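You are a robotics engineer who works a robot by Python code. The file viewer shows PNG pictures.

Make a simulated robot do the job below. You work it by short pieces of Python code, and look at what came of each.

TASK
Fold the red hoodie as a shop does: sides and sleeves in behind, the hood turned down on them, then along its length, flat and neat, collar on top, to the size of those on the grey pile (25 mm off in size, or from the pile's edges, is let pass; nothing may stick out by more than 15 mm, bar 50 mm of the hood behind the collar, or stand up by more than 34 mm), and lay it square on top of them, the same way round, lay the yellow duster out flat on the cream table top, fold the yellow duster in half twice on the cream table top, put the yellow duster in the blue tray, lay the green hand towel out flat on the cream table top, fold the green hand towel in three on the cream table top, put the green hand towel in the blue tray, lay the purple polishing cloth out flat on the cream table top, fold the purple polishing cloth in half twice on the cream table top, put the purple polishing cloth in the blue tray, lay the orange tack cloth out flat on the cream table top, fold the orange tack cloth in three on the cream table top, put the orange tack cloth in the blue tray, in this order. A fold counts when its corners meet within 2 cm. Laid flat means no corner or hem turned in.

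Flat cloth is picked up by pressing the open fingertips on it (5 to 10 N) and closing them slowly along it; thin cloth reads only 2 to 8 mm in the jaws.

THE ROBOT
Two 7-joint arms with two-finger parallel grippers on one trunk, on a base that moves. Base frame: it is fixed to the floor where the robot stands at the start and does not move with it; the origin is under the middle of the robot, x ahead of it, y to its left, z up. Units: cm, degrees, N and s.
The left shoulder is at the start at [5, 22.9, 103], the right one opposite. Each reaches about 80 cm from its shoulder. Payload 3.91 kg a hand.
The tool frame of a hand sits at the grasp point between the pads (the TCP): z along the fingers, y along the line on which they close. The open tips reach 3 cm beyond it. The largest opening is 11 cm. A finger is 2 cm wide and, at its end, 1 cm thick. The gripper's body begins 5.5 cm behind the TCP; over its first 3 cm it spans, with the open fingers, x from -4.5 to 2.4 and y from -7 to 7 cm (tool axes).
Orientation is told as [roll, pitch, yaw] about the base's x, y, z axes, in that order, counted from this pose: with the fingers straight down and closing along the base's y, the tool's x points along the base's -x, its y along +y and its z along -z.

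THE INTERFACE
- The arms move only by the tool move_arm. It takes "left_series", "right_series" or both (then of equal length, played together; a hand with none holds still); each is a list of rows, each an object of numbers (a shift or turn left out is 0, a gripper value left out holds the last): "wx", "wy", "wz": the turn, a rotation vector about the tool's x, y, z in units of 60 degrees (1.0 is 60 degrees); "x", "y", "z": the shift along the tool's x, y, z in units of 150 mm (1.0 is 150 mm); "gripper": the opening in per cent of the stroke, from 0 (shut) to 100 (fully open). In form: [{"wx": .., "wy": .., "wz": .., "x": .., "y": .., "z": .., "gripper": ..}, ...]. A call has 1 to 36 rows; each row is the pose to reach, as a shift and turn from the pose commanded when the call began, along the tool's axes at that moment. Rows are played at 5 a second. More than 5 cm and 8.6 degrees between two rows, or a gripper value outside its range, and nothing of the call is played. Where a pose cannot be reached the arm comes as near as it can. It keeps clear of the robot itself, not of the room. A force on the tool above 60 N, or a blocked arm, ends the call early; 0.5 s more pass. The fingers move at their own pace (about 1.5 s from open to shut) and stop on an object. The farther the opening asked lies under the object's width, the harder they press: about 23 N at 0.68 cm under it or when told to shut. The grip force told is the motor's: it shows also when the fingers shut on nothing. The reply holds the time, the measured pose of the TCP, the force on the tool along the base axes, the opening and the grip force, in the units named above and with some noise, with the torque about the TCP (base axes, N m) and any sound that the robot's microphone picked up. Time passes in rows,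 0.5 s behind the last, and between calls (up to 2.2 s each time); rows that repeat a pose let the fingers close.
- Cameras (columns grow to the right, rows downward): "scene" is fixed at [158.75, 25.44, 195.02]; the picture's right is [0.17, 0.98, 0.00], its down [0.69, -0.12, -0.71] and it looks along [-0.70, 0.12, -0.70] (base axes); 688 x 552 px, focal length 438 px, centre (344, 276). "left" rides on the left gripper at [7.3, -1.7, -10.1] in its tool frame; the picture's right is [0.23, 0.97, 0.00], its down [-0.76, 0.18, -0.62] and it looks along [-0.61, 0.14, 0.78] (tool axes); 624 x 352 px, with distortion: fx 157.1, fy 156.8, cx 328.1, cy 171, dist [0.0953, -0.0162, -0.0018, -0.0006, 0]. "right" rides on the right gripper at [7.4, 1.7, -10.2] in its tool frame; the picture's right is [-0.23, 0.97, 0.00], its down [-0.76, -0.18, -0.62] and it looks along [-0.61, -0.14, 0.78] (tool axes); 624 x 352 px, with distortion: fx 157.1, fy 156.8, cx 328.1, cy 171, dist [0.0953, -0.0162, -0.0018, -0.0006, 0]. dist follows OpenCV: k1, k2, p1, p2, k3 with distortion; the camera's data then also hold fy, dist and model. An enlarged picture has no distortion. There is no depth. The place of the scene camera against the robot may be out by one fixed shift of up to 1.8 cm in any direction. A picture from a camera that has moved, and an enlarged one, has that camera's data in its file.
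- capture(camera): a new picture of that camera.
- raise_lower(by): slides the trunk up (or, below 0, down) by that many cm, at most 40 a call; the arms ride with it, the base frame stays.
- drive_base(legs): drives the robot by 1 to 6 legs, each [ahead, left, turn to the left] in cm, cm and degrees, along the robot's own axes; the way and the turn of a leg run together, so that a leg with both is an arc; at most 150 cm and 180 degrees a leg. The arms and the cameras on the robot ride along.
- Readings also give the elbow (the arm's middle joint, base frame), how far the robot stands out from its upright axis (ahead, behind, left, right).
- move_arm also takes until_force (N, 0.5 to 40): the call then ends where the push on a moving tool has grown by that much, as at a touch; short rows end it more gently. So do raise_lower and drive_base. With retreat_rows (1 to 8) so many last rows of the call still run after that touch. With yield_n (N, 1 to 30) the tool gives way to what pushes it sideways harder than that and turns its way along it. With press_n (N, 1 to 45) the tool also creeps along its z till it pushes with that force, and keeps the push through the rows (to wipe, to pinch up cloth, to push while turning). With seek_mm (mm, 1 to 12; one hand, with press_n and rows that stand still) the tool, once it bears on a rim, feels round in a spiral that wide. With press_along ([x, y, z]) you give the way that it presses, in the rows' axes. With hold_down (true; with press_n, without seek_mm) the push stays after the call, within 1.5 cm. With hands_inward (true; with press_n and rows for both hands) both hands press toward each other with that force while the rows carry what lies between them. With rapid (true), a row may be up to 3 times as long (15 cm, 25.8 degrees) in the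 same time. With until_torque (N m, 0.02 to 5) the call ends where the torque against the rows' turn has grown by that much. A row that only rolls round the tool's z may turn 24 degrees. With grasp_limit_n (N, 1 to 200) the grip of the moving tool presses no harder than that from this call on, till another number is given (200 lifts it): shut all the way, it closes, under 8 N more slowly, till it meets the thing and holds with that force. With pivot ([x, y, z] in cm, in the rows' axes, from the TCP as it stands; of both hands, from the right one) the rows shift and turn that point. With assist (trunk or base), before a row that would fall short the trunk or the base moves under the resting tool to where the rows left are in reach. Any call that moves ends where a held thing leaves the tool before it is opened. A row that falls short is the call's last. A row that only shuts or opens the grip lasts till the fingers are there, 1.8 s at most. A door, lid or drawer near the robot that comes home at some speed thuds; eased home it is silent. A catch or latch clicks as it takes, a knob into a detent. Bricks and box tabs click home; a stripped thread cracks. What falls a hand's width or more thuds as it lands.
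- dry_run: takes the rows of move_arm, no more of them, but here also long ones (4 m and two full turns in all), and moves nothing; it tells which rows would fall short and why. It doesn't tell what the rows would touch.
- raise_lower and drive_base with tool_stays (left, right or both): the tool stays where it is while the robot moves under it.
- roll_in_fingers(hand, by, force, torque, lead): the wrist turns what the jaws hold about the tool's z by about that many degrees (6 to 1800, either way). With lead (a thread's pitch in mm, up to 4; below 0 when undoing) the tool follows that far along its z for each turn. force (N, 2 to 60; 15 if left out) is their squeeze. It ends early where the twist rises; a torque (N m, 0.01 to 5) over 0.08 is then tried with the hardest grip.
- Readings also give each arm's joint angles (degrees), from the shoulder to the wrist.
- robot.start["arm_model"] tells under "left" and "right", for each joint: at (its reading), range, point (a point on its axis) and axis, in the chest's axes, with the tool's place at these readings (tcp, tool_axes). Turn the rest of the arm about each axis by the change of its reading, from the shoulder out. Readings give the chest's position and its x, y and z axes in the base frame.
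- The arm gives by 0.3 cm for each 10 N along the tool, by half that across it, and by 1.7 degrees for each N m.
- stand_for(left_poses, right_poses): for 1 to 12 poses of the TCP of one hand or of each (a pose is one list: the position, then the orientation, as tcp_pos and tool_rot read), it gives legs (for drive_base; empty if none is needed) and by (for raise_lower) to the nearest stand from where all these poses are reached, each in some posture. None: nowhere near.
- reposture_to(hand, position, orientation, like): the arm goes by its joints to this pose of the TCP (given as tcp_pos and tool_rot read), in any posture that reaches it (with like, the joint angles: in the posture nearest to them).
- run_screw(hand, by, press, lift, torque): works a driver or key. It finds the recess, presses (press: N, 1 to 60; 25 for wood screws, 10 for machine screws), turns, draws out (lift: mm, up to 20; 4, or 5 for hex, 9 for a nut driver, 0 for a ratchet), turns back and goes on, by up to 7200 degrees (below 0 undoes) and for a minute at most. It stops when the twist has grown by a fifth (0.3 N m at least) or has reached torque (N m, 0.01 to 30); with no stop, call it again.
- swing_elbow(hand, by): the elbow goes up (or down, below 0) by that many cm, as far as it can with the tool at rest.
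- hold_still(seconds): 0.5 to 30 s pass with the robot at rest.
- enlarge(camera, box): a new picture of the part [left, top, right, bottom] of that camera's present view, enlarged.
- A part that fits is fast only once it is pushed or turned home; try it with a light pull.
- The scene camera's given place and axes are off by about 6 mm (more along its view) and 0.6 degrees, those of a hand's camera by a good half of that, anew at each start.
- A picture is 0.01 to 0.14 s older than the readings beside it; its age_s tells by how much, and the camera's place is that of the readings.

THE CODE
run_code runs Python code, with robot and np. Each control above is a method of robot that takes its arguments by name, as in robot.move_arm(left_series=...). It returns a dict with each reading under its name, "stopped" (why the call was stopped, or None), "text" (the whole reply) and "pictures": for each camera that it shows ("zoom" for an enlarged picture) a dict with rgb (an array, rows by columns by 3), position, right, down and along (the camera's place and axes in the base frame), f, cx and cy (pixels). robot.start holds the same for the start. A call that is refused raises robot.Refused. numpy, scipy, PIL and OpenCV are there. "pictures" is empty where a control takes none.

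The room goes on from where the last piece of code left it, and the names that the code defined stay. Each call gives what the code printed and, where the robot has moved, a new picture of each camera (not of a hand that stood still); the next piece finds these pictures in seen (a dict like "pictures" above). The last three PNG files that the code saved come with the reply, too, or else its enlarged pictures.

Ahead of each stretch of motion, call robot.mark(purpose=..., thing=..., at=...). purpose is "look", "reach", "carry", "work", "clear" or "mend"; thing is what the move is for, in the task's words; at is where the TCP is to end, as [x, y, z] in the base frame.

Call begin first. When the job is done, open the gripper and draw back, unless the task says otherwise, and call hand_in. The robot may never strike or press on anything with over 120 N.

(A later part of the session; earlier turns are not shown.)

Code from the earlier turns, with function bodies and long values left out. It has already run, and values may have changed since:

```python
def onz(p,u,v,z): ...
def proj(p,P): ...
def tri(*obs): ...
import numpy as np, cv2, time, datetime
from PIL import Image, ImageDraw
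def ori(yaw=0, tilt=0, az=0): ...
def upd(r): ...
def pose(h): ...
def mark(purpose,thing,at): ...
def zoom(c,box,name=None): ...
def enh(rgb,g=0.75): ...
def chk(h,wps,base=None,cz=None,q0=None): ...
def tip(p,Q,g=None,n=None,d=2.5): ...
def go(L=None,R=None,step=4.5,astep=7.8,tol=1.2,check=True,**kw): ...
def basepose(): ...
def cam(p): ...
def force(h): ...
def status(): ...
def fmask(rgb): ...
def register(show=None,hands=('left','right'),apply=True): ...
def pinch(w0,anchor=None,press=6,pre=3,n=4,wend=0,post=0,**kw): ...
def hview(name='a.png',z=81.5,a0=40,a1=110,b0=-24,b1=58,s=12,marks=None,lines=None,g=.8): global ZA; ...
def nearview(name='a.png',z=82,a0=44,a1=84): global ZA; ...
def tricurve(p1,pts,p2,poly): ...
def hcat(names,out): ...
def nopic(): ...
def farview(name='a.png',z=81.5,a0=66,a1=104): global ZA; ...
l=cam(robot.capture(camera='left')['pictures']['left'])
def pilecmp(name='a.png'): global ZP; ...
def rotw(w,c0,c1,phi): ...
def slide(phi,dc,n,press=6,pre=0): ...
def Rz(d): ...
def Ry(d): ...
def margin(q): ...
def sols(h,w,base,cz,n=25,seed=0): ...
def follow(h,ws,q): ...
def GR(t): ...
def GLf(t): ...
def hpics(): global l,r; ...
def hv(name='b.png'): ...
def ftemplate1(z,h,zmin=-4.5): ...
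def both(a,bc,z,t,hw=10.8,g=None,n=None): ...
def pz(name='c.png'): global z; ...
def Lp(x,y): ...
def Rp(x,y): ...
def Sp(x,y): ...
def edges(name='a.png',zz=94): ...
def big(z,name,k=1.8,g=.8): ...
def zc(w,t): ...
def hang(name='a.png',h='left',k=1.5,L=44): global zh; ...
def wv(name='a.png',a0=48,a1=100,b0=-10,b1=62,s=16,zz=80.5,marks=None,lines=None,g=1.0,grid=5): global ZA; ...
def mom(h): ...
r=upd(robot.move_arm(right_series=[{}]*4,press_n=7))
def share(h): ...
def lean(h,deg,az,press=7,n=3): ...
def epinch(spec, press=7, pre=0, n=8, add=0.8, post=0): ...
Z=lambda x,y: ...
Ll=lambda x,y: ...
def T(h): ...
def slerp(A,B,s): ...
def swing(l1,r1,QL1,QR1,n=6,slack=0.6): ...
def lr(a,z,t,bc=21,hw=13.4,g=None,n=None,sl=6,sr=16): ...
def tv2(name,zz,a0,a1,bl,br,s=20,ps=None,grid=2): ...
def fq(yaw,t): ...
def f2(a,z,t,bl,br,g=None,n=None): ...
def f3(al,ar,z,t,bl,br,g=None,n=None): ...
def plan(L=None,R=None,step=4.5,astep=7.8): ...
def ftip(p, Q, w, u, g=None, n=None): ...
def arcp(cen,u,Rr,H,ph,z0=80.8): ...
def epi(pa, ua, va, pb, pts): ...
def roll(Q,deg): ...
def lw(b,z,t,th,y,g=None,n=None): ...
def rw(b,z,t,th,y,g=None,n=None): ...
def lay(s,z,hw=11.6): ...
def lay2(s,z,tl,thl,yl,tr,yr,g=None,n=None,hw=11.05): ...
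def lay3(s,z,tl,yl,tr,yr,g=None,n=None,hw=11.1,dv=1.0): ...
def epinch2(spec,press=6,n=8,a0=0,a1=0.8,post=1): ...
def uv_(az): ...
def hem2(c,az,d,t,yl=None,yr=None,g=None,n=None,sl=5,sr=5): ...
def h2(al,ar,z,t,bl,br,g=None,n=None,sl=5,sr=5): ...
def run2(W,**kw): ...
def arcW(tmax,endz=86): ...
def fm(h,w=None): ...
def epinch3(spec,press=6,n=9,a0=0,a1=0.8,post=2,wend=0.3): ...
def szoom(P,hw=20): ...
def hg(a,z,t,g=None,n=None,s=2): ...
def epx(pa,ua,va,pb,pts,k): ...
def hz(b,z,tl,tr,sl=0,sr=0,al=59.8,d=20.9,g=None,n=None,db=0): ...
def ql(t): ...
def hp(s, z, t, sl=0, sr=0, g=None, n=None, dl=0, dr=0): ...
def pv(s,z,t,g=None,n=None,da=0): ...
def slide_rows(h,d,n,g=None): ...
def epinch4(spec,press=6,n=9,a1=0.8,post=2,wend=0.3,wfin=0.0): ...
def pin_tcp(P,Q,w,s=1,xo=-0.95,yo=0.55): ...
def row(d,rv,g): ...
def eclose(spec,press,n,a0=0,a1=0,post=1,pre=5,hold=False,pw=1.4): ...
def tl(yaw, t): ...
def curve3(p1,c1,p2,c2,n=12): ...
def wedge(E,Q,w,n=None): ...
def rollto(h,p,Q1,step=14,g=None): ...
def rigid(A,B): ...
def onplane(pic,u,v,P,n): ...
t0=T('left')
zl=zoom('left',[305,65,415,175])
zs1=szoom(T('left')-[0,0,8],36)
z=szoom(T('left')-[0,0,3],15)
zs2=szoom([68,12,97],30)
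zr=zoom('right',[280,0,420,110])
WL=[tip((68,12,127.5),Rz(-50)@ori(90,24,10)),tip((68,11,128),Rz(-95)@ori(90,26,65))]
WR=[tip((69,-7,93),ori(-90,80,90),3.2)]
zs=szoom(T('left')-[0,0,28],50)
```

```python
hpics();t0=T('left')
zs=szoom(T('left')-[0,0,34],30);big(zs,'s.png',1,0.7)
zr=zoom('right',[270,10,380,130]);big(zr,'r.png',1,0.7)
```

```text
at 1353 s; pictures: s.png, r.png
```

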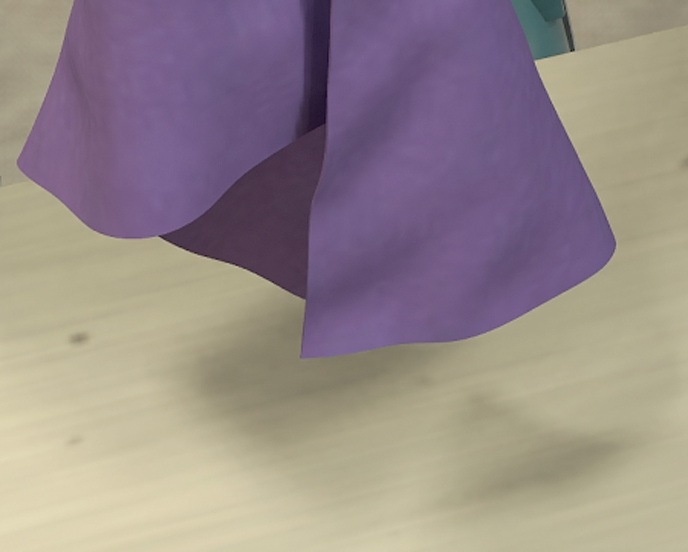

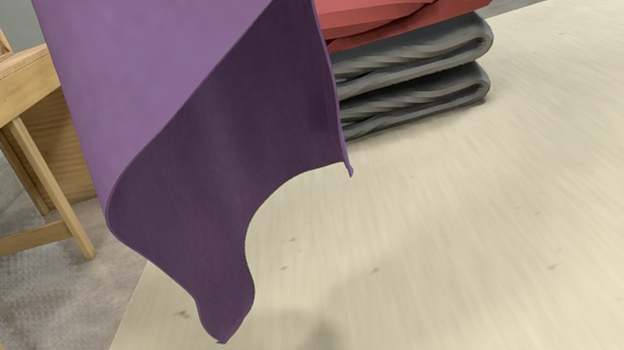

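```python
c,res=tri((zs,301,358),(zr,351,176));print(c,res,np.linalg.norm(c-t0))
for uv in ((360,350),(430,341),(305,290),(312,205)): print((onplane(zs,*uv,c,[1,0,0])-c).round(1))
QR=ori(-90,84,90)
pg=c+[0,1.6,1.1]
mark('mend','purple polishing cloth',pg-2.5*QR[:,2])
go(R=[tip(pg-QR[:,2]*5.5,QR,3.2)])
status();hpics();r2=zoom('right',[280,60,380,170]);big(r2,'r.png',2,0.7);print(proj(r2,c)*2)
zs=szoom(c,22);big(zs,'s.png',1,0.7)
```

```text
[71.00631224  8.77820209 94.03967908] [0.07, 0.07] 34.04589137346459
[ 0.   2.  -0.2]
[ 0.   4.3 -0.6]
[0.  0.5 3.3]
[0.  1.2 7.1]
L tip [ 68.   11.1 127.9] z [ 0.37 -0.22 -0.9 ] y [ 0.12  0.97 -0.19] w 0.19 F [-0.1  0.   0.3] q [137, 28, -88, 97, -64, 89, -108]
R tip [71.   4.6 95.7] z [-0.01  0.99 -0.11] y [ 1.    0.01 -0.  ] w 3.22 F [ 0.2 -0.5 -0.8] q [48, 45, -66, 96, -33, 47, -90]
base [27.6  8.8 -2.6] chest 116.36 t 1354.0 | 14:54
[638.99990214 497.54752578]
at 1356 s; pictures: scene, right, r.png, s.png
```

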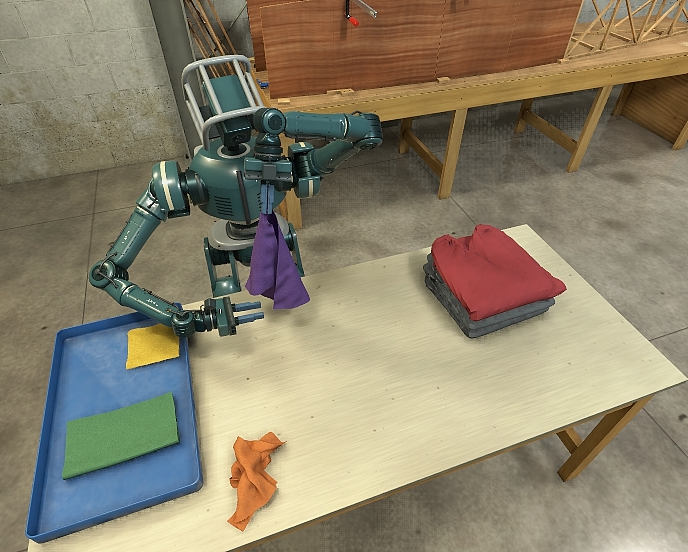

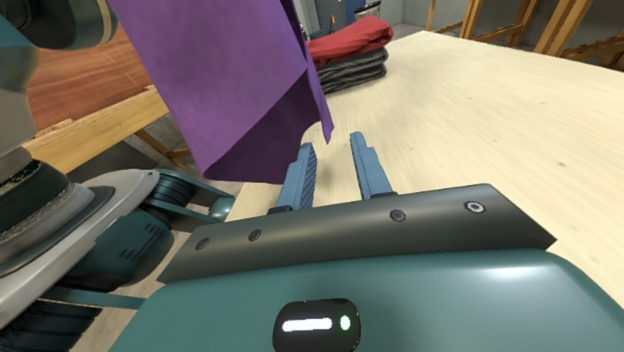

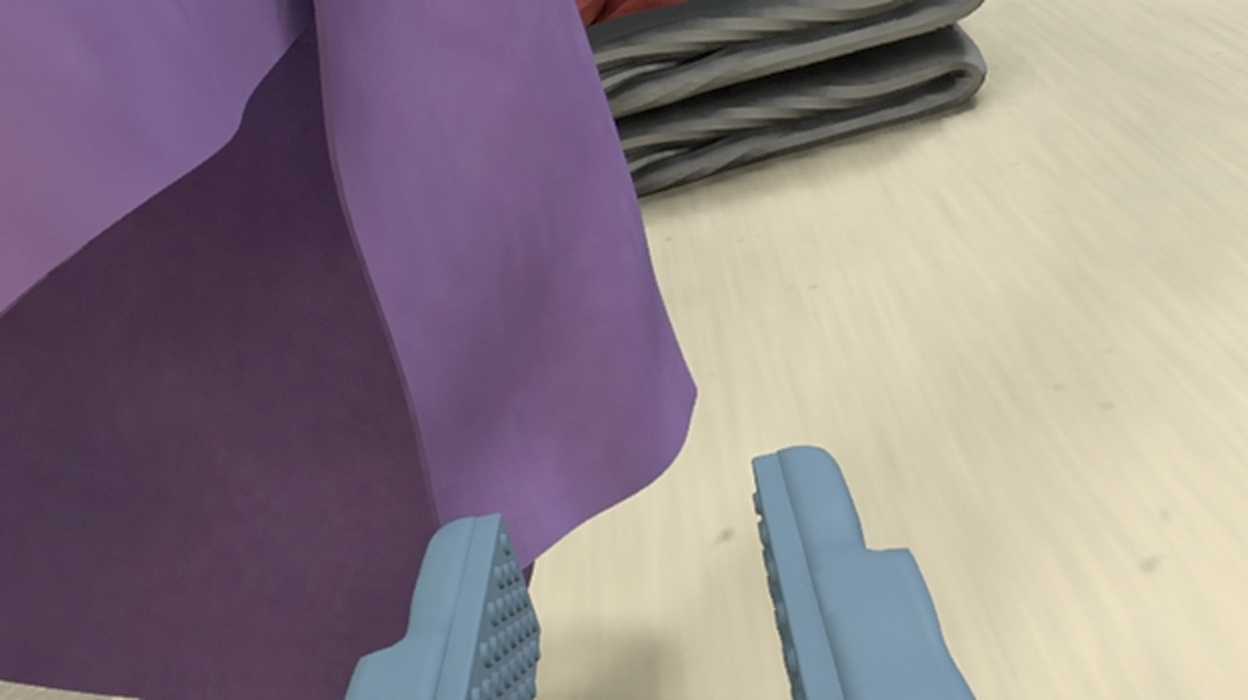

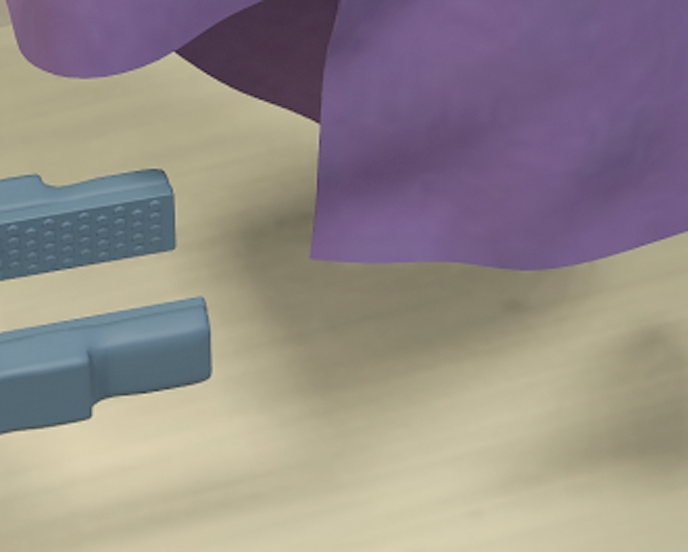

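```python
ims=[]
for k in range(2):
    r2=zoom('right',[280,60,380,170]);ims.append(enh(r2['rgb'],0.7))
Image.fromarray(np.vstack(ims)).save('r.png')
zs=szoom(c,22);big(zs,'s.png',1,0.7)
```

```text
at 1357 s; pictures: r.png, s.png
```

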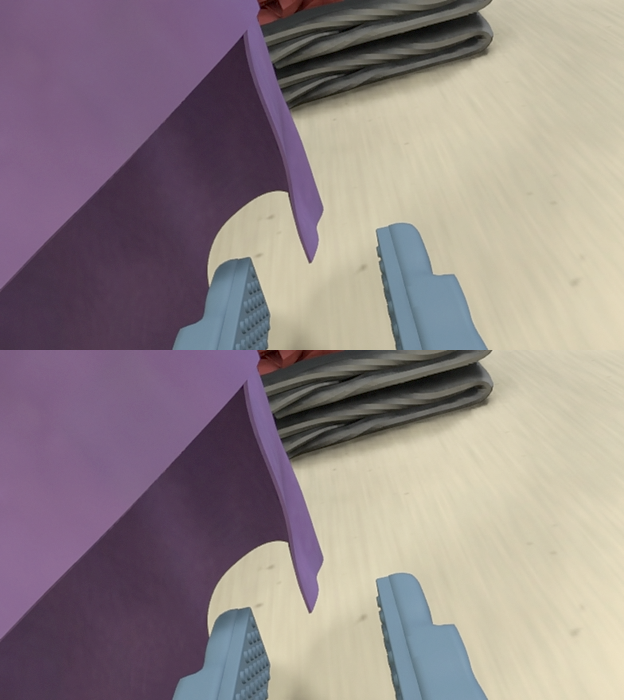

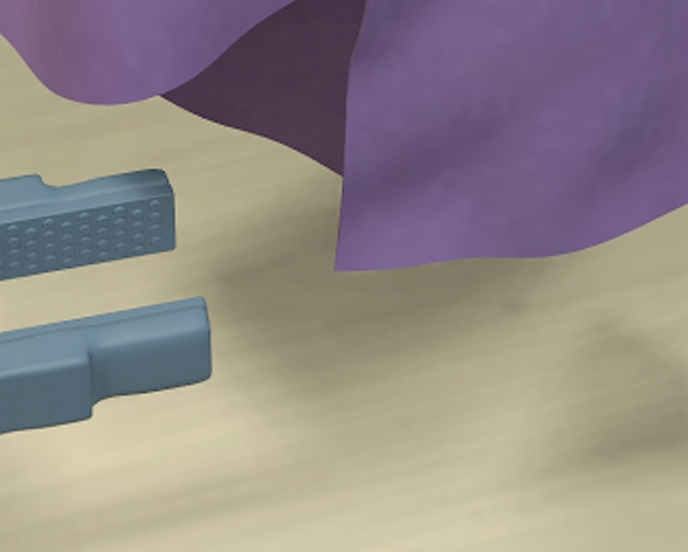

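```python
print(tri((zs,334,270),(r2,311,263)))
r2=zoom('right',[280,60,380,170]);big(r2,'r.png',1,0.7)
zs=szoom(c,22);big(zs,'s.png',1,0.7)
```

```text
(array([70.54748193,  8.49572422, 93.80205064]), [0.09, 0.09])
at 1357 s; pictures: r.png, s.png
```

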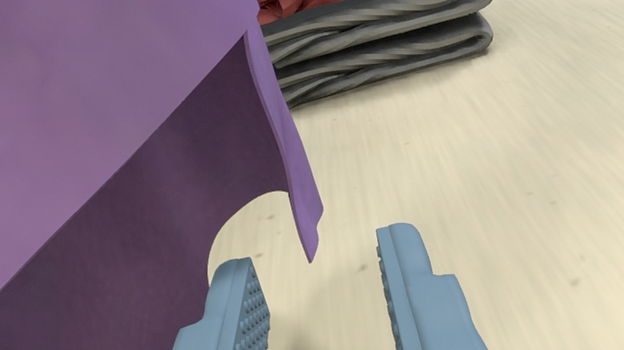

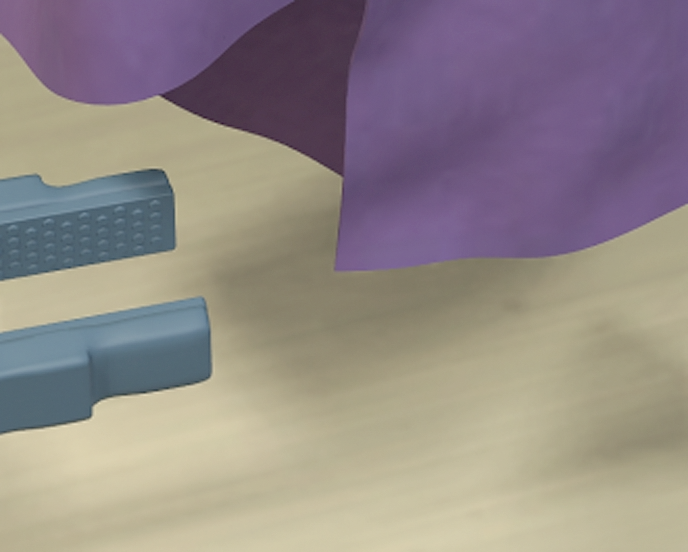

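```python
pg=np.array([70.5,10.2,94.8])
go(R=[tip(pg,QR,4.6),(None,None,0,8)],step=2.5)
status();hpics();r2=zoom('right',[280,70,380,190]);big(r2,'r.png',2,0.7)
zs=szoom(pg,22);big(zs,'s.png',1,0.7)
```

```text
L tip [ 68.   11.1 127.9] z [ 0.37 -0.22 -0.9 ] y [ 0.12  0.97 -0.19] w 0.19 F [-0.1 -0.7 -0.3] q [137, 28, -88, 97, -64, 89, -108]
R tip [70.7 10.3 94.9] z [ 0.01  1.   -0.1 ] y [ 1.   -0.01 -0.  ] w 0.21 F [ 0.1  0.4 -0.8] q [48, 38, -69, 96, -37, 40, -88]
base [27.6  8.8 -2.6] chest 116.36 t 1359.9 | 14:54
at 1361 s; pictures: scene, right, r.png, s.png
```

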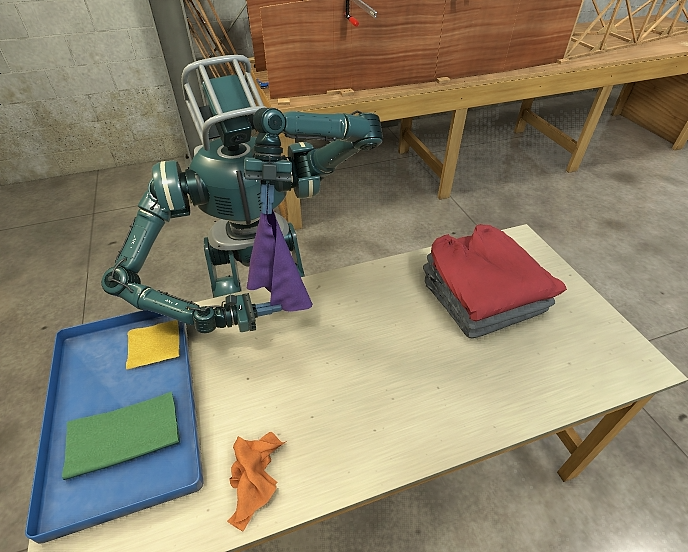

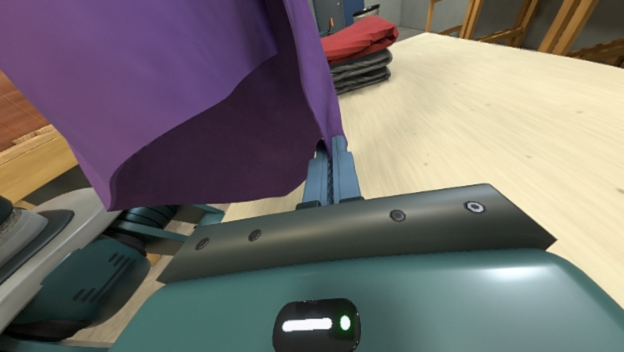

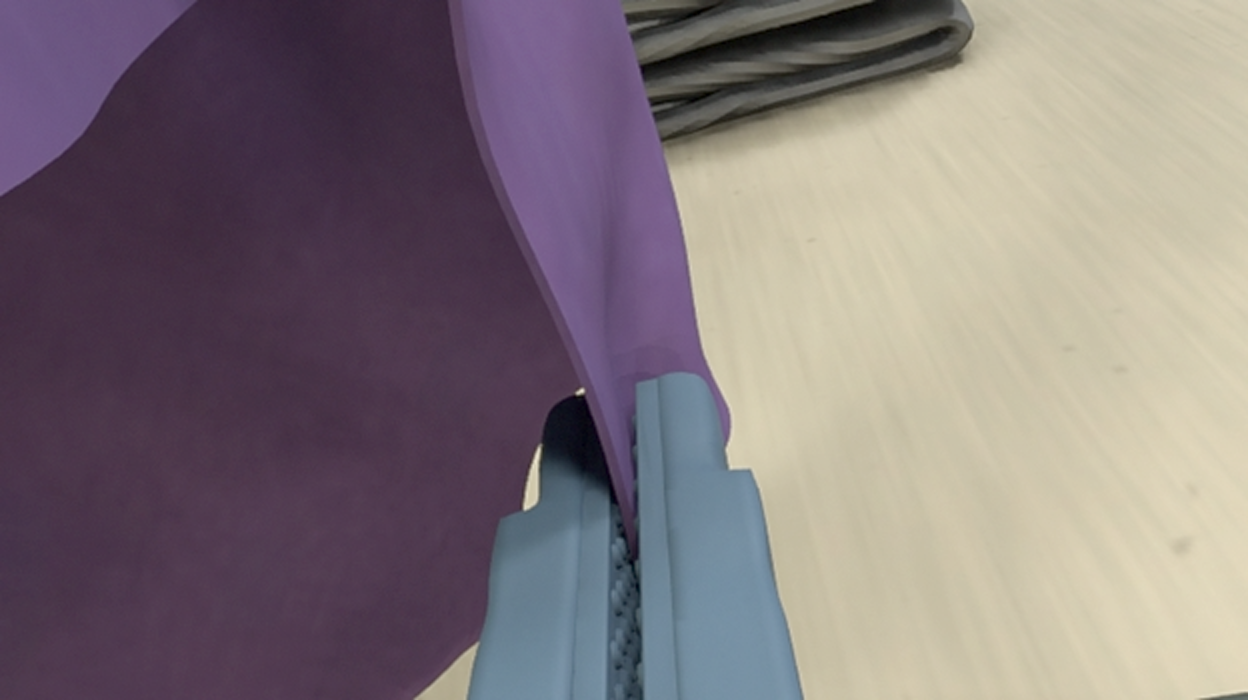

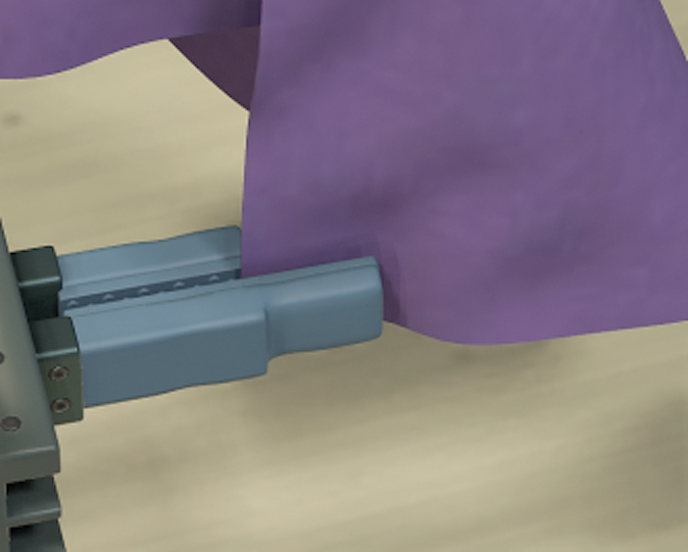

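```python
CL=np.array([-0.5,0,2.0]);CR=np.array([-0.9,0,0.0])
def cur(a,z,t,bl=28.2,br=-10.2,ol=25,g=None,n=None,da=0,dz=0,orr=0):
    # corner points; t>0: fingers point away from the robot; ol: outward lean of left fingers
    QL=Ry(-t)@ori(90,ol,90);QR=Ry(-t)@ori(-90,abs(orr),90 if orr>=0 else -90)
    return (np.array([a+da,bl,z+dz])-QL@CL,QL,g,n),(np.array([a,br,z])-QR@CR,QR,g,n)
E=cur(64,110,10,bl=27,br=-9.5,ol=15)
WL=[tip((67,17,123),Rz(-50)@ori(90,20,30)),tip((65.5,23,116),Rz(-15)@ori(90,14,30)),E[0]]
WR=[tip((69,2,98),ori(-90,60,88)),tip((66.5,-5,103),ori(-90,30,80)),E[1]]
chk('left',WL);chk('right',WR)
mark('work','purple polishing cloth',E[1][0])
go(L=WL,R=WR,astep=7)
status();hpics()
zs=szoom([64,9,98],75);big(zs,'s.png',2,0.8)
```

```text
l [ 66.  17. 125.] [141  36 -97 107 -60  88 -66] err 0.0 elbow [ 51.  47. 137.]
l [ 65.  23. 118.] [ 143   41 -109  118  -61   89  -33] err 0.0 elbow [ 50.  50. 136.]
l [ 64.  26. 112.] [ 142   39 -118  125  -67   89  -13] err 0.0 elbow [ 51.  49. 135.]
r [69. -0. 99.] [ 67  55 -77 112 -59  45 -57] err 0.0 elbow [ 49. -39. 109.]
r [ 66.  -6. 105.] [ 89  58 -78 122 -75  71 -30] err 0.0 elbow [ 49. -40. 116.]
r [ 64.  -9. 110.] [107  48 -82 125 -79  97 -15] err 0.0 elbow [ 52. -37. 123.]
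L tip [ 64.2  26.8 109.5] z [ 0.18  0.26 -0.95] y [-0.98  0.01 -0.18] w 0.19 F [-0.2 -1.4 -0.8] q [142, 40, -118, 125, -67, 90, -14]
R tip [ 64.5  -8.4 107.5] z [ 0.18  0.   -0.98] y [0.98 0.   0.18] w 0.21 F [0.3 2.2 0.5] q [114, 47, -92, 124, -77, 92, -16]
base [27.6  8.8 -2.6] chest 116.46 t 1365.2 | 14:55
at 1366 s; pictures: scene, right, left, s.png
```

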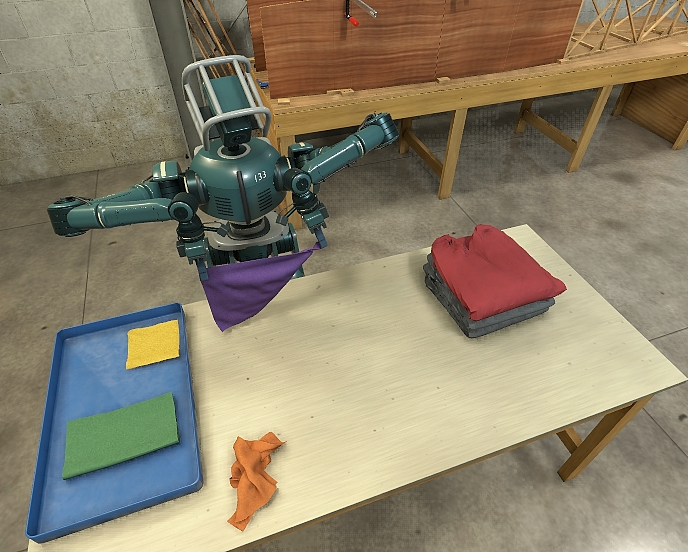

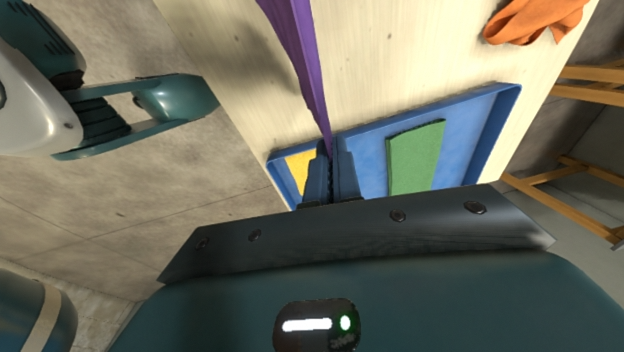

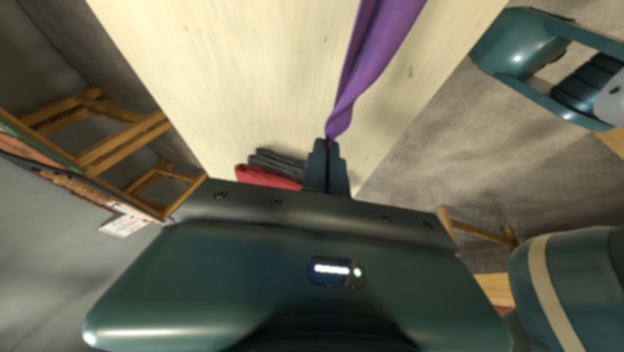

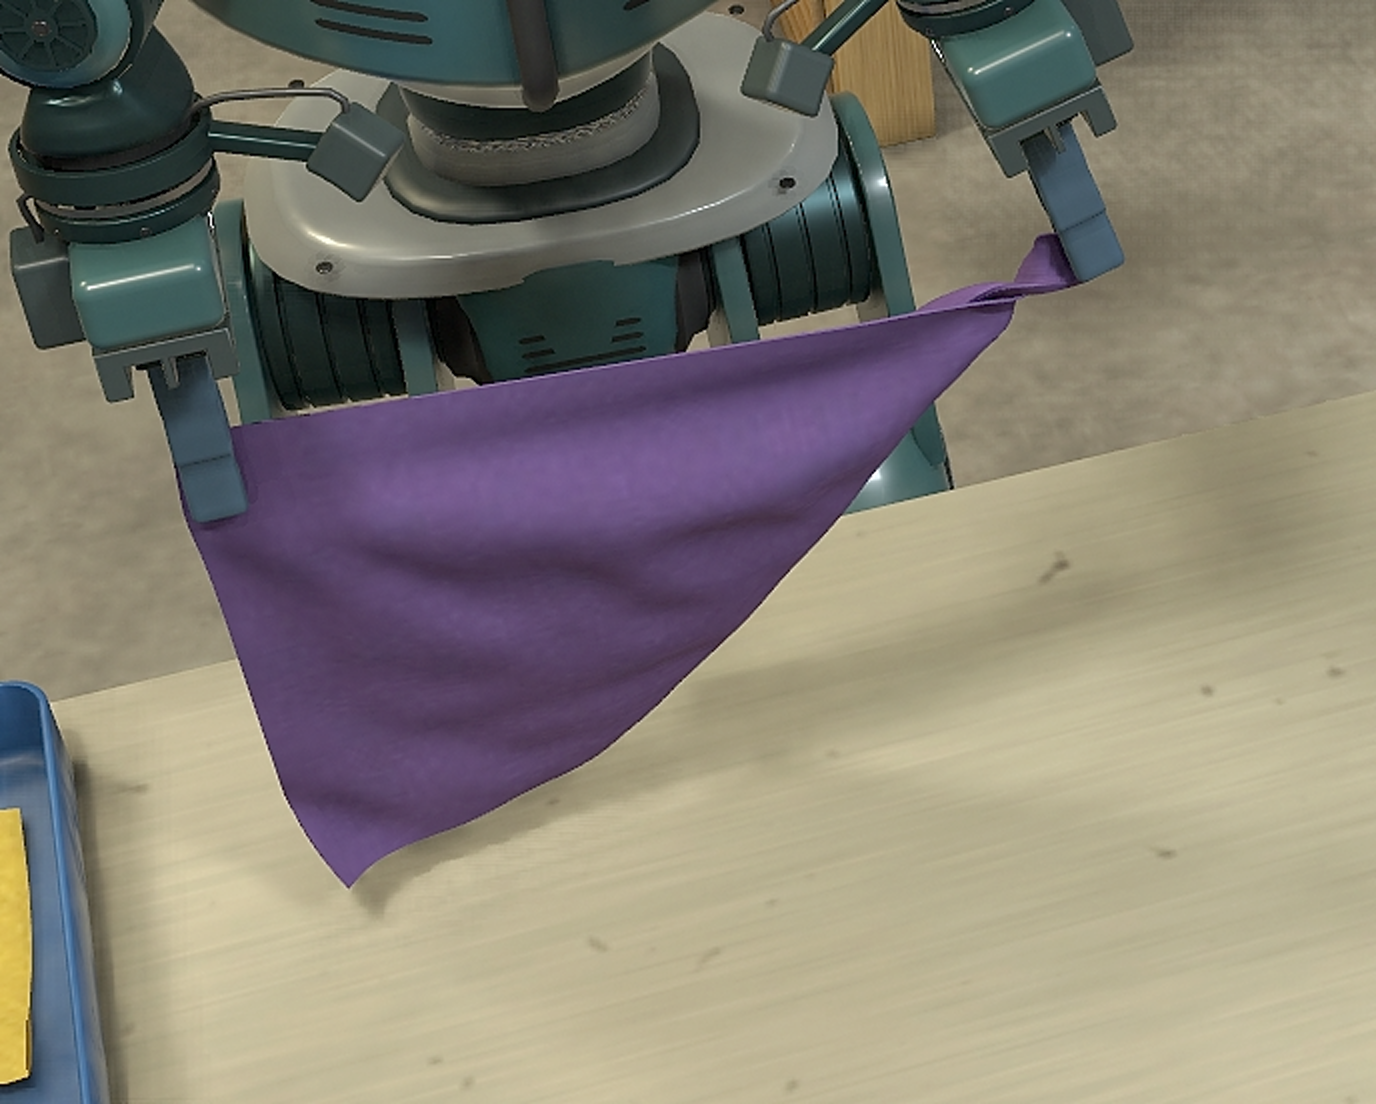

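```python
mark('mend','purple polishing cloth',[67,6,129])
WR=[tip((66,-3,116),ori(-90,14,-30)),tip((67,3,123),ori(-90,22,-30)),tip((68,5,127),ori(-90,26,-25))]
WL=[tip((65.5,24,101),ori(90,25,-80)),tip((67,15,95.5),ori(90,60,-90)),tip((68,10,94.5),ori(90,80,-90))]
chk('left',WL);chk('right',WR)
go(L=WL,R=WR,astep=7.5)
go(L=[tip((68,11,94.5),ori(90,80,-90),4,3),tip((68,23,94),ori(90,82,-90),4)])
status();hpics()
zs=szoom(T('right')-[0,0,22],62);big(zs,'s.png',2,0.8)
```

```text
l [ 65.  25. 103.] [ 125   64 -121  128  -69   59  -32] err 0.0 elbow [ 48.  58. 124.]
l [67. 17. 97.] [  86   63 -106  118  -43   31  -70] err 0.0 elbow [ 51.  57. 115.]
l [68. 12. 95.] [ 56  55 -83 109 -23  31 -99] err 0.0 elbow [ 51.  55. 106.]
r [ 65.  -3. 118.] [124  30 -88 109 -70 102 -13] err 0.0 elbow [ 54. -29. 132.]
r [ 66.   3. 125.] [131  16 -87  95 -70 107 -13] err 0.0 elbow [ 54. -22. 137.]
r [ 67.   5. 129.] [135  11 -86  87 -72 108 -17] err 0.0 elbow [ 53. -19. 138.]
L tip [67.7 23.  94.1] z [-0.   -0.99 -0.14] y [-1.  0.  0.] w 3.98 F [0.8 0.7 0.8] q [53, 71, -81, 103, -11, 53, -113]
R tip [ 68.    4.9 126.9] z [ 0.4  -0.19 -0.9 ] y [0.92 0.03 0.4 ] w 0.21 F [-0.7  0.5 -0.9] q [143, 11, -96, 87, -65, 101, -20]
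base [27.6  8.8 -2.6] chest 116.47 t 1372.5 | 14:56
at 1374 s; pictures: scene, right, left, s.png
```

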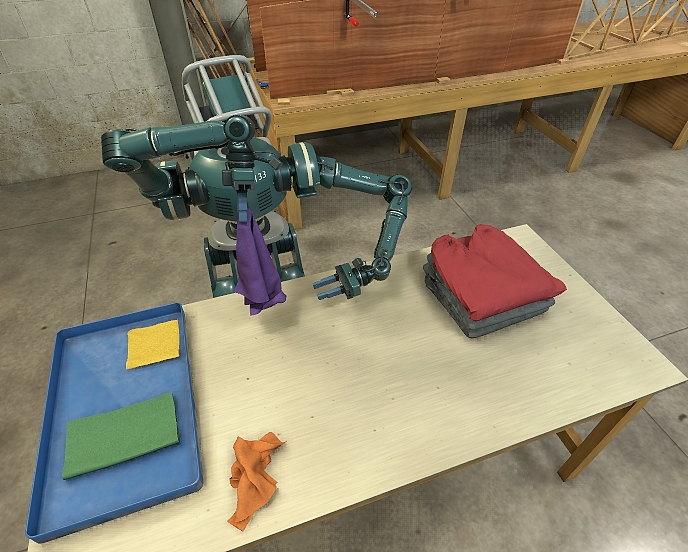

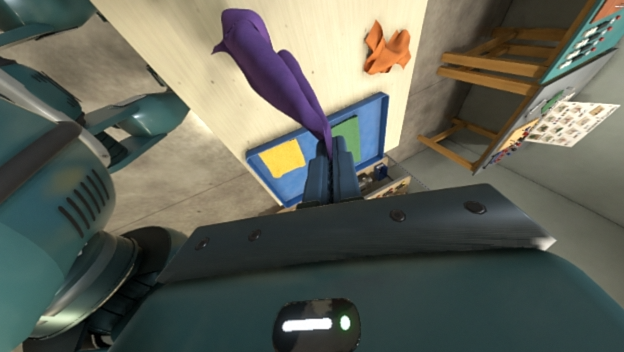

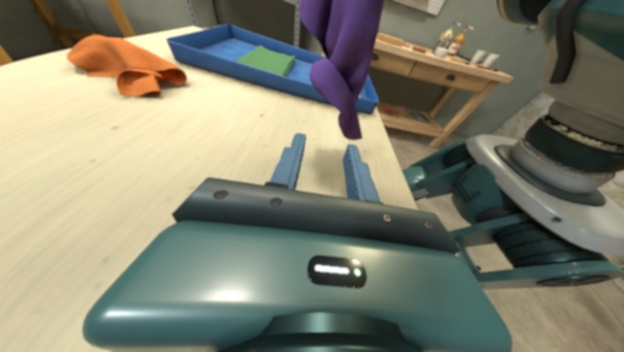

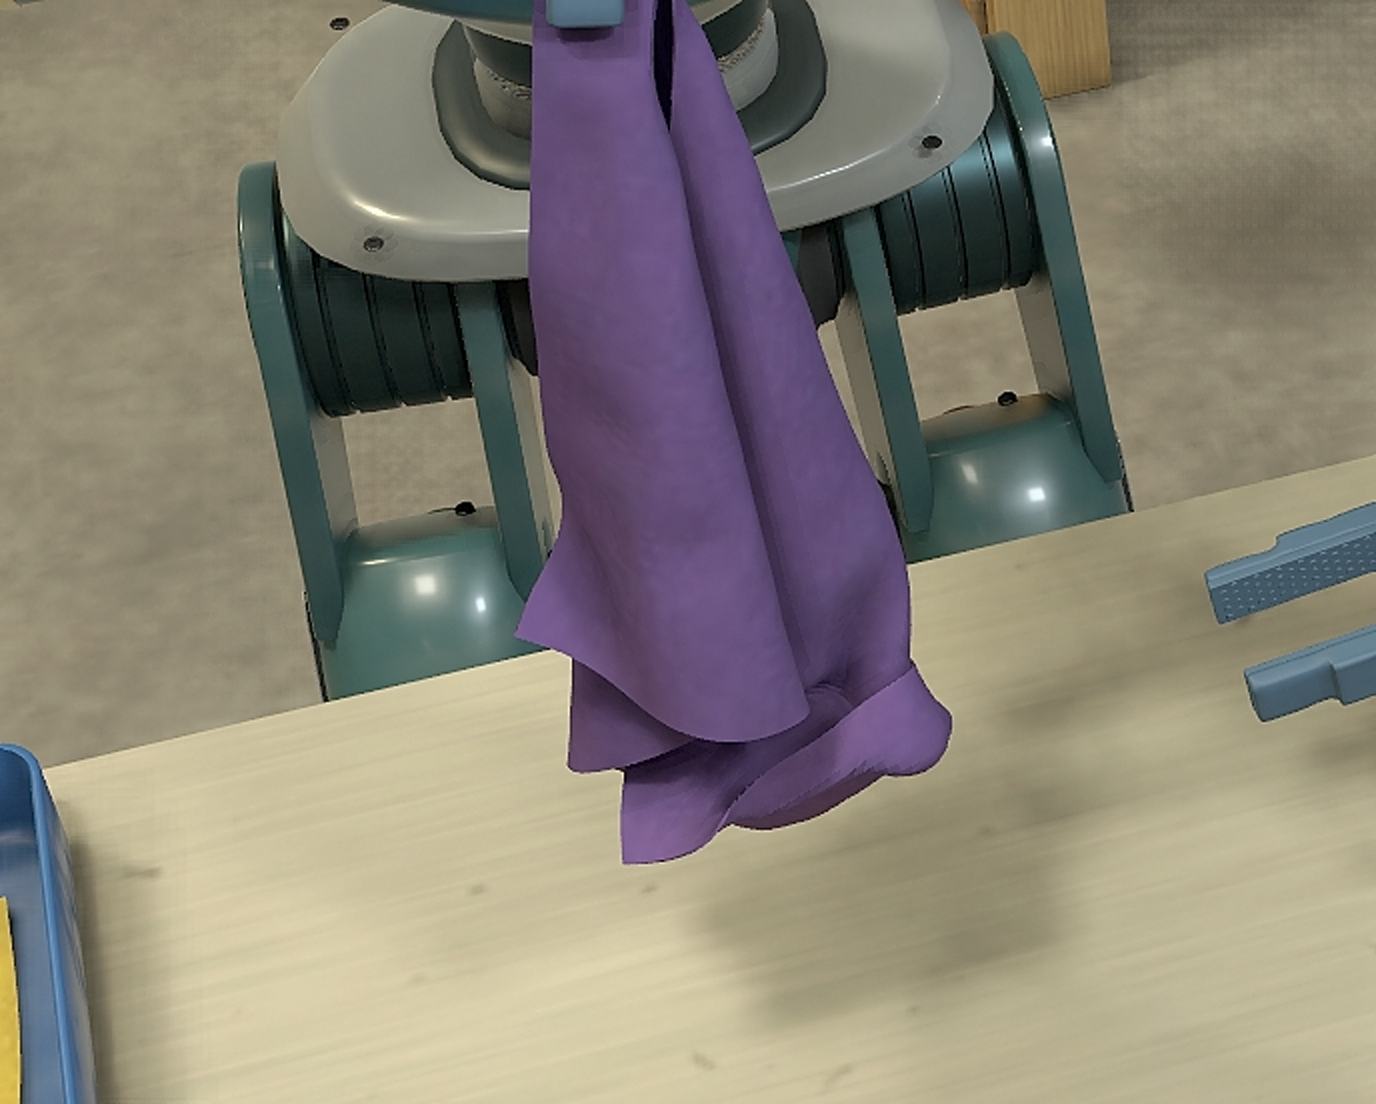

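```python
hpics()
zs=szoom(T('right')-[0,-3,33],36);big(zs,'s.png',2,0.7)
zl=zoom('left',[280,10,400,150]);big(zl,'l.png',2,0.7)
zr=zoom('right',[195,0,340,160]);big(zr,'r.png',2,0.7)
```

```text
at 1379 s; pictures: s.png, l.png, r.png
```

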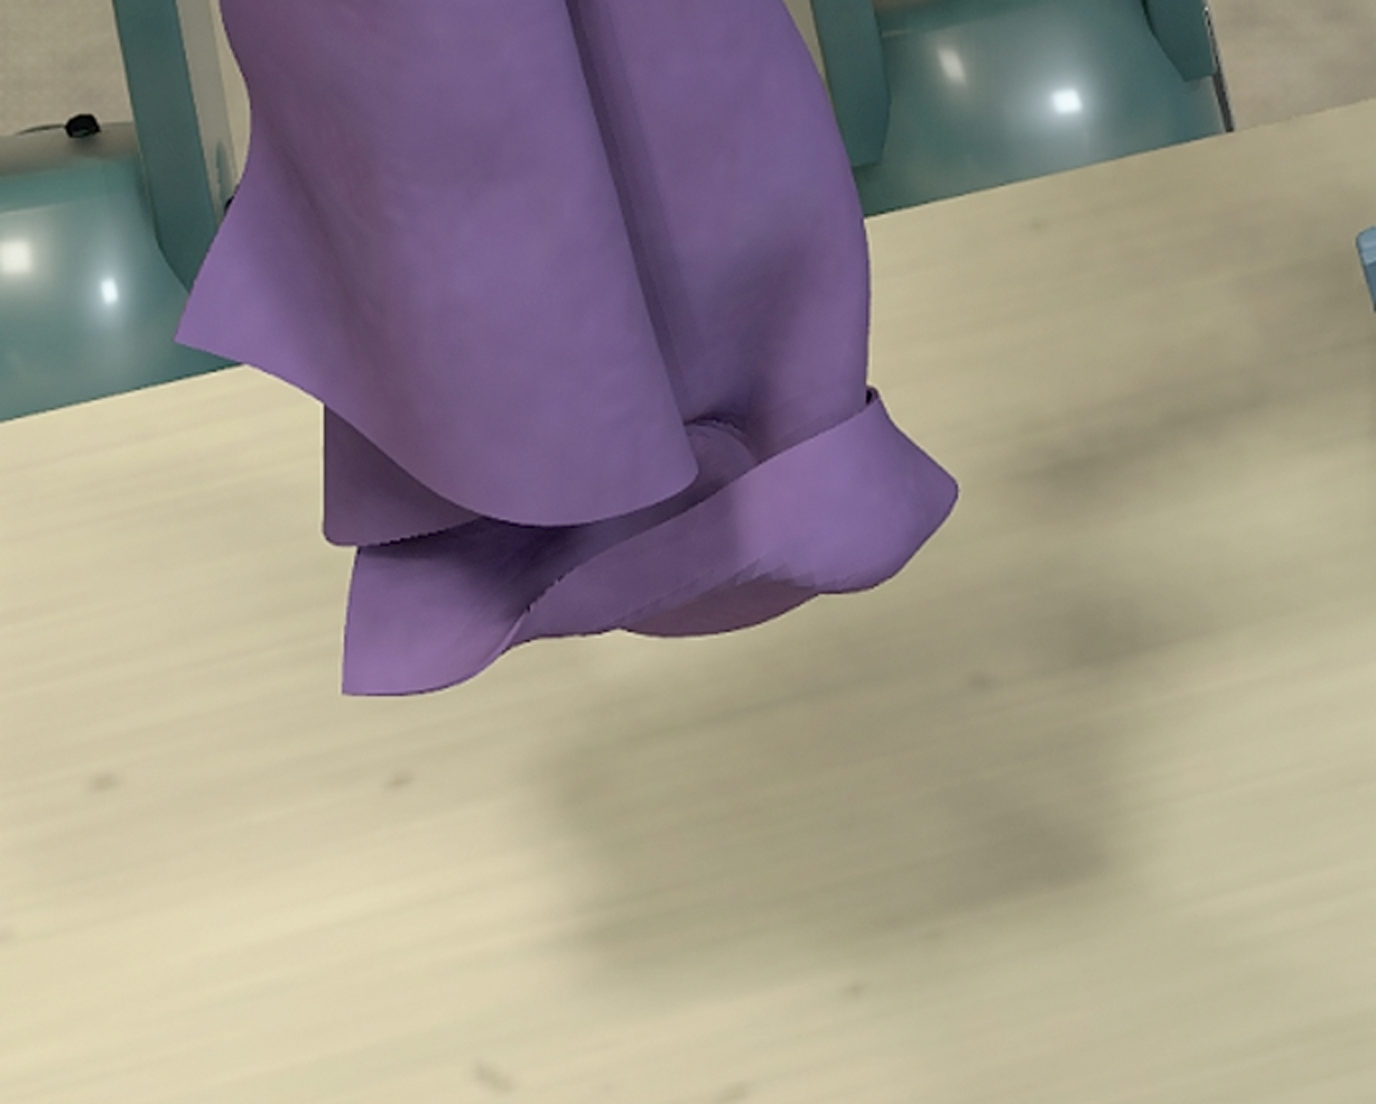

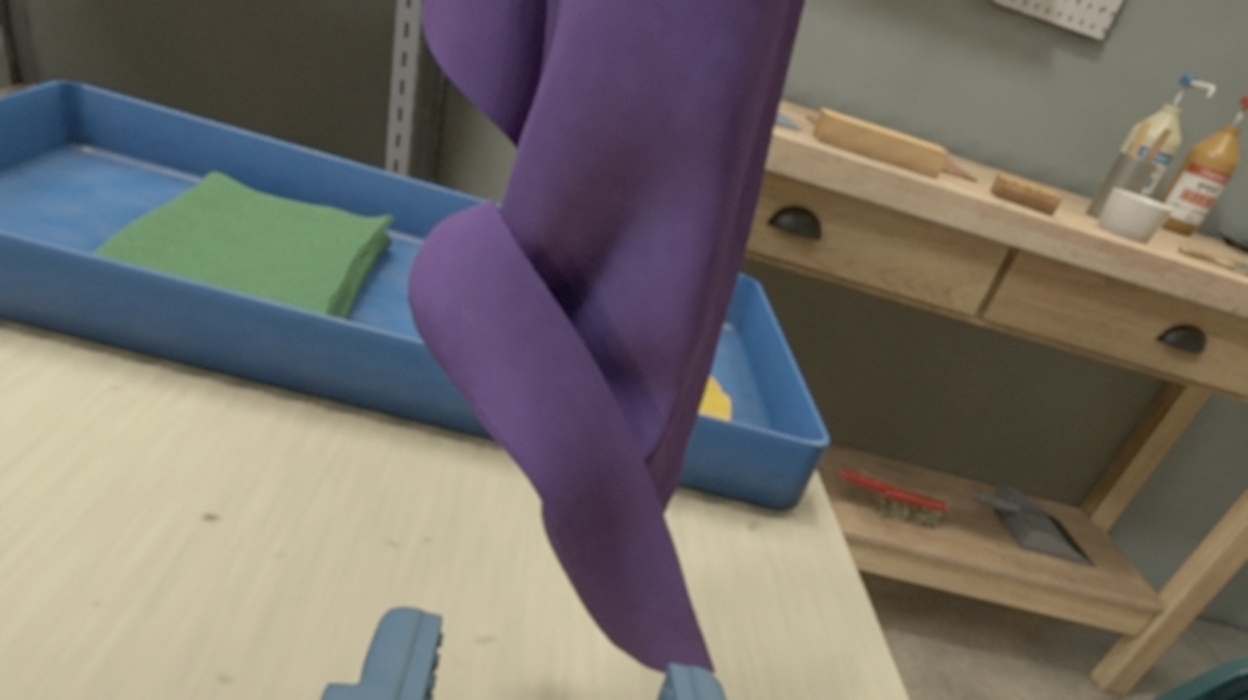

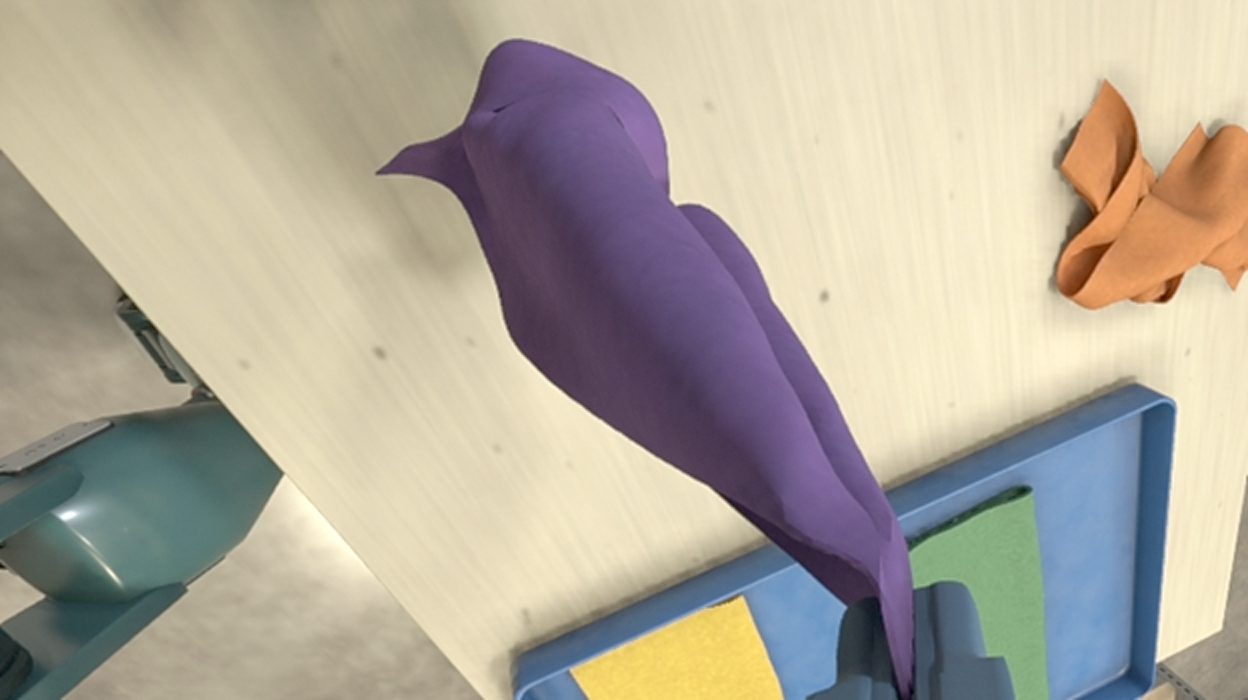

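```python
t0=T('right')
for a_,b_ in (((872,390),(497,205)),((872,390),(560,300)),((872,390),(620,420)),((958,490),(545,510)),((958,490),(410,290)),((958,490),(470,410)),((760,560),(420,250))):
    t_=tri((zs,a_[0]/2,a_[1]/2),(zl,b_[0]/2,b_[1]/2));print(a_,b_,t_[0].round(1),t_[1],np.linalg.norm(t_[0]-t0).round(1))
hem=curve3(zl,np.array([(470,207),(500,210),(560,300),(620,410),(655,480),(668,515),(712,665)])/2,zs,np.array([(520,620),(560,580),(650,530),(760,465),(870,402),(878,392)])/2,7);print(hem.round(1))
print('bulge r',tri((zs,958/2,490/2),(zr,515/2,40/2)))
print('B',tri((zr,377/2,174/2),(l,361,139)),tri((zr,377/2,174/2),(zl,712/2,668/2)))
big(zoom('left',[325,95,385,155]),'l.png',1,0.7)
```

```text
(872, 390) (497, 205) [70.1 11.7 98.8] [0.58, 0.58] 29.0
(872, 390) (560, 300) [68.4 11.8 97.2] [0.43, 0.43] 30.5
(872, 390) (620, 420) [66.3 12.1 95. ] [0.44, 0.44] 32.8
(958, 490) (545, 510) [67.7 13.4 92.9] [0.49, 0.49] 35.1
(958, 490) (410, 290) [71.6 12.9 97. ] [0.58, 0.58] 31.2
(958, 490) (470, 410) [69.8 13.2 95. ] [0.68, 0.68] 33.1
(760, 560) (420, 250) [71.9  8.8 96.8] [0.59, 0.59] 30.7
[[71.4  4.  96.7  0.2]
 [69.5  5.3 96.   0. ]
 [67.8  7.2 94.9  0. ]
 [66.1  8.1 93.4  0. ]
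 [64.2  8.  91.2  0. ]
 [61.6  5.1 86.9  0. ]
 [59.   4.5 83.2  0.2]]
bulge r (array([68.45369611, 13.22001407, 94.43205889]), [0.09, 0.09])
B (array([60.63896063, 10.34555804, 88.12487461]), [0.04, 0.04]) (array([60.75628417, 10.14584564, 86.65091781]), [0.21, 0.21])
at 1379 s; pictures: l.png
```

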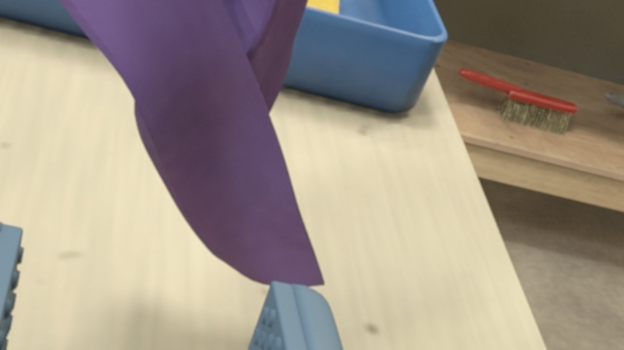

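```python
def rrows(h,ds):
    p,Q=pose(h);out=[]
    for d in ds:
        v=Q.T@np.array(d,float)/15;out.append(dict(x=float(v[0]),y=float(v[1]),z=float(v[2])))
    return out
rows=rrows('right',[(0,0,3),(0,0,6),(0,0,6),(0,0,-6),(3,0,6),(3,0,6),(0,0,-6),(3,0,6),(1.5,0,3),(0,0,0)])
print(robot.dry_run(right_series=rows)['text'][:400])
mark('mend','purple polishing cloth',pose('right')[0])
r_=upd(robot.move_arm(right_series=rows,rapid=True));print(r_['stopped'])
status()
```

```text
every row is in reach
None
L tip [67.7 23.  94.1] z [-0.   -0.99 -0.14] y [-1.  0.  0.] w 3.98 F [ 0.   0.  -0.1] q [53, 71, -81, 103, -11, 53, -113]
R tip [ 68.1   4.6 126.8] z [ 0.4  -0.19 -0.9 ] y [0.92 0.03 0.4 ] w 0.21 F [-0.1 -0.2 -0.3] q [145, 11, -99, 88, -62, 98, -21]
base [27.6  8.8 -2.6] chest 116.44 t 1381.9 | 14:58
at 1382 s; pictures: scene
```

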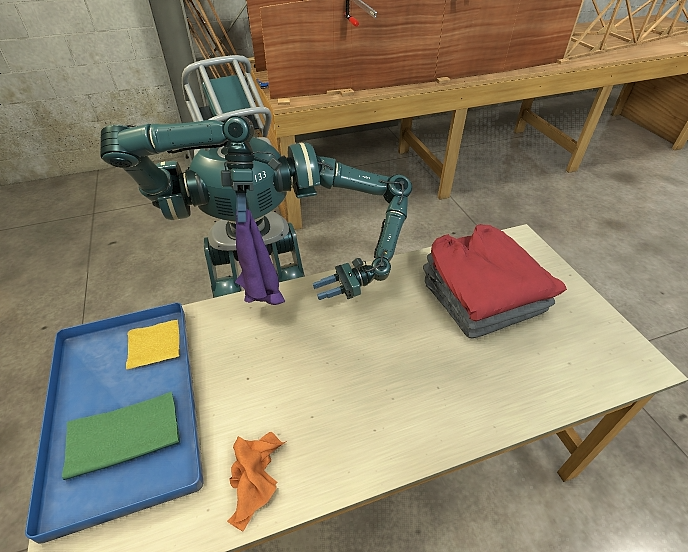

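```python
hpics()
zs=szoom(T('right')-[0,-3,28],48);big(zs,'s.png',1,0.7)
zl=zoom('left',[260,0,420,170]);big(zl,'l.png',1,0.7)
zr=zoom('right',[185,0,345,165]);big(zr,'r.png',1,0.7)
```

```text
at 1387 s; pictures: s.png, l.png, r.png
```

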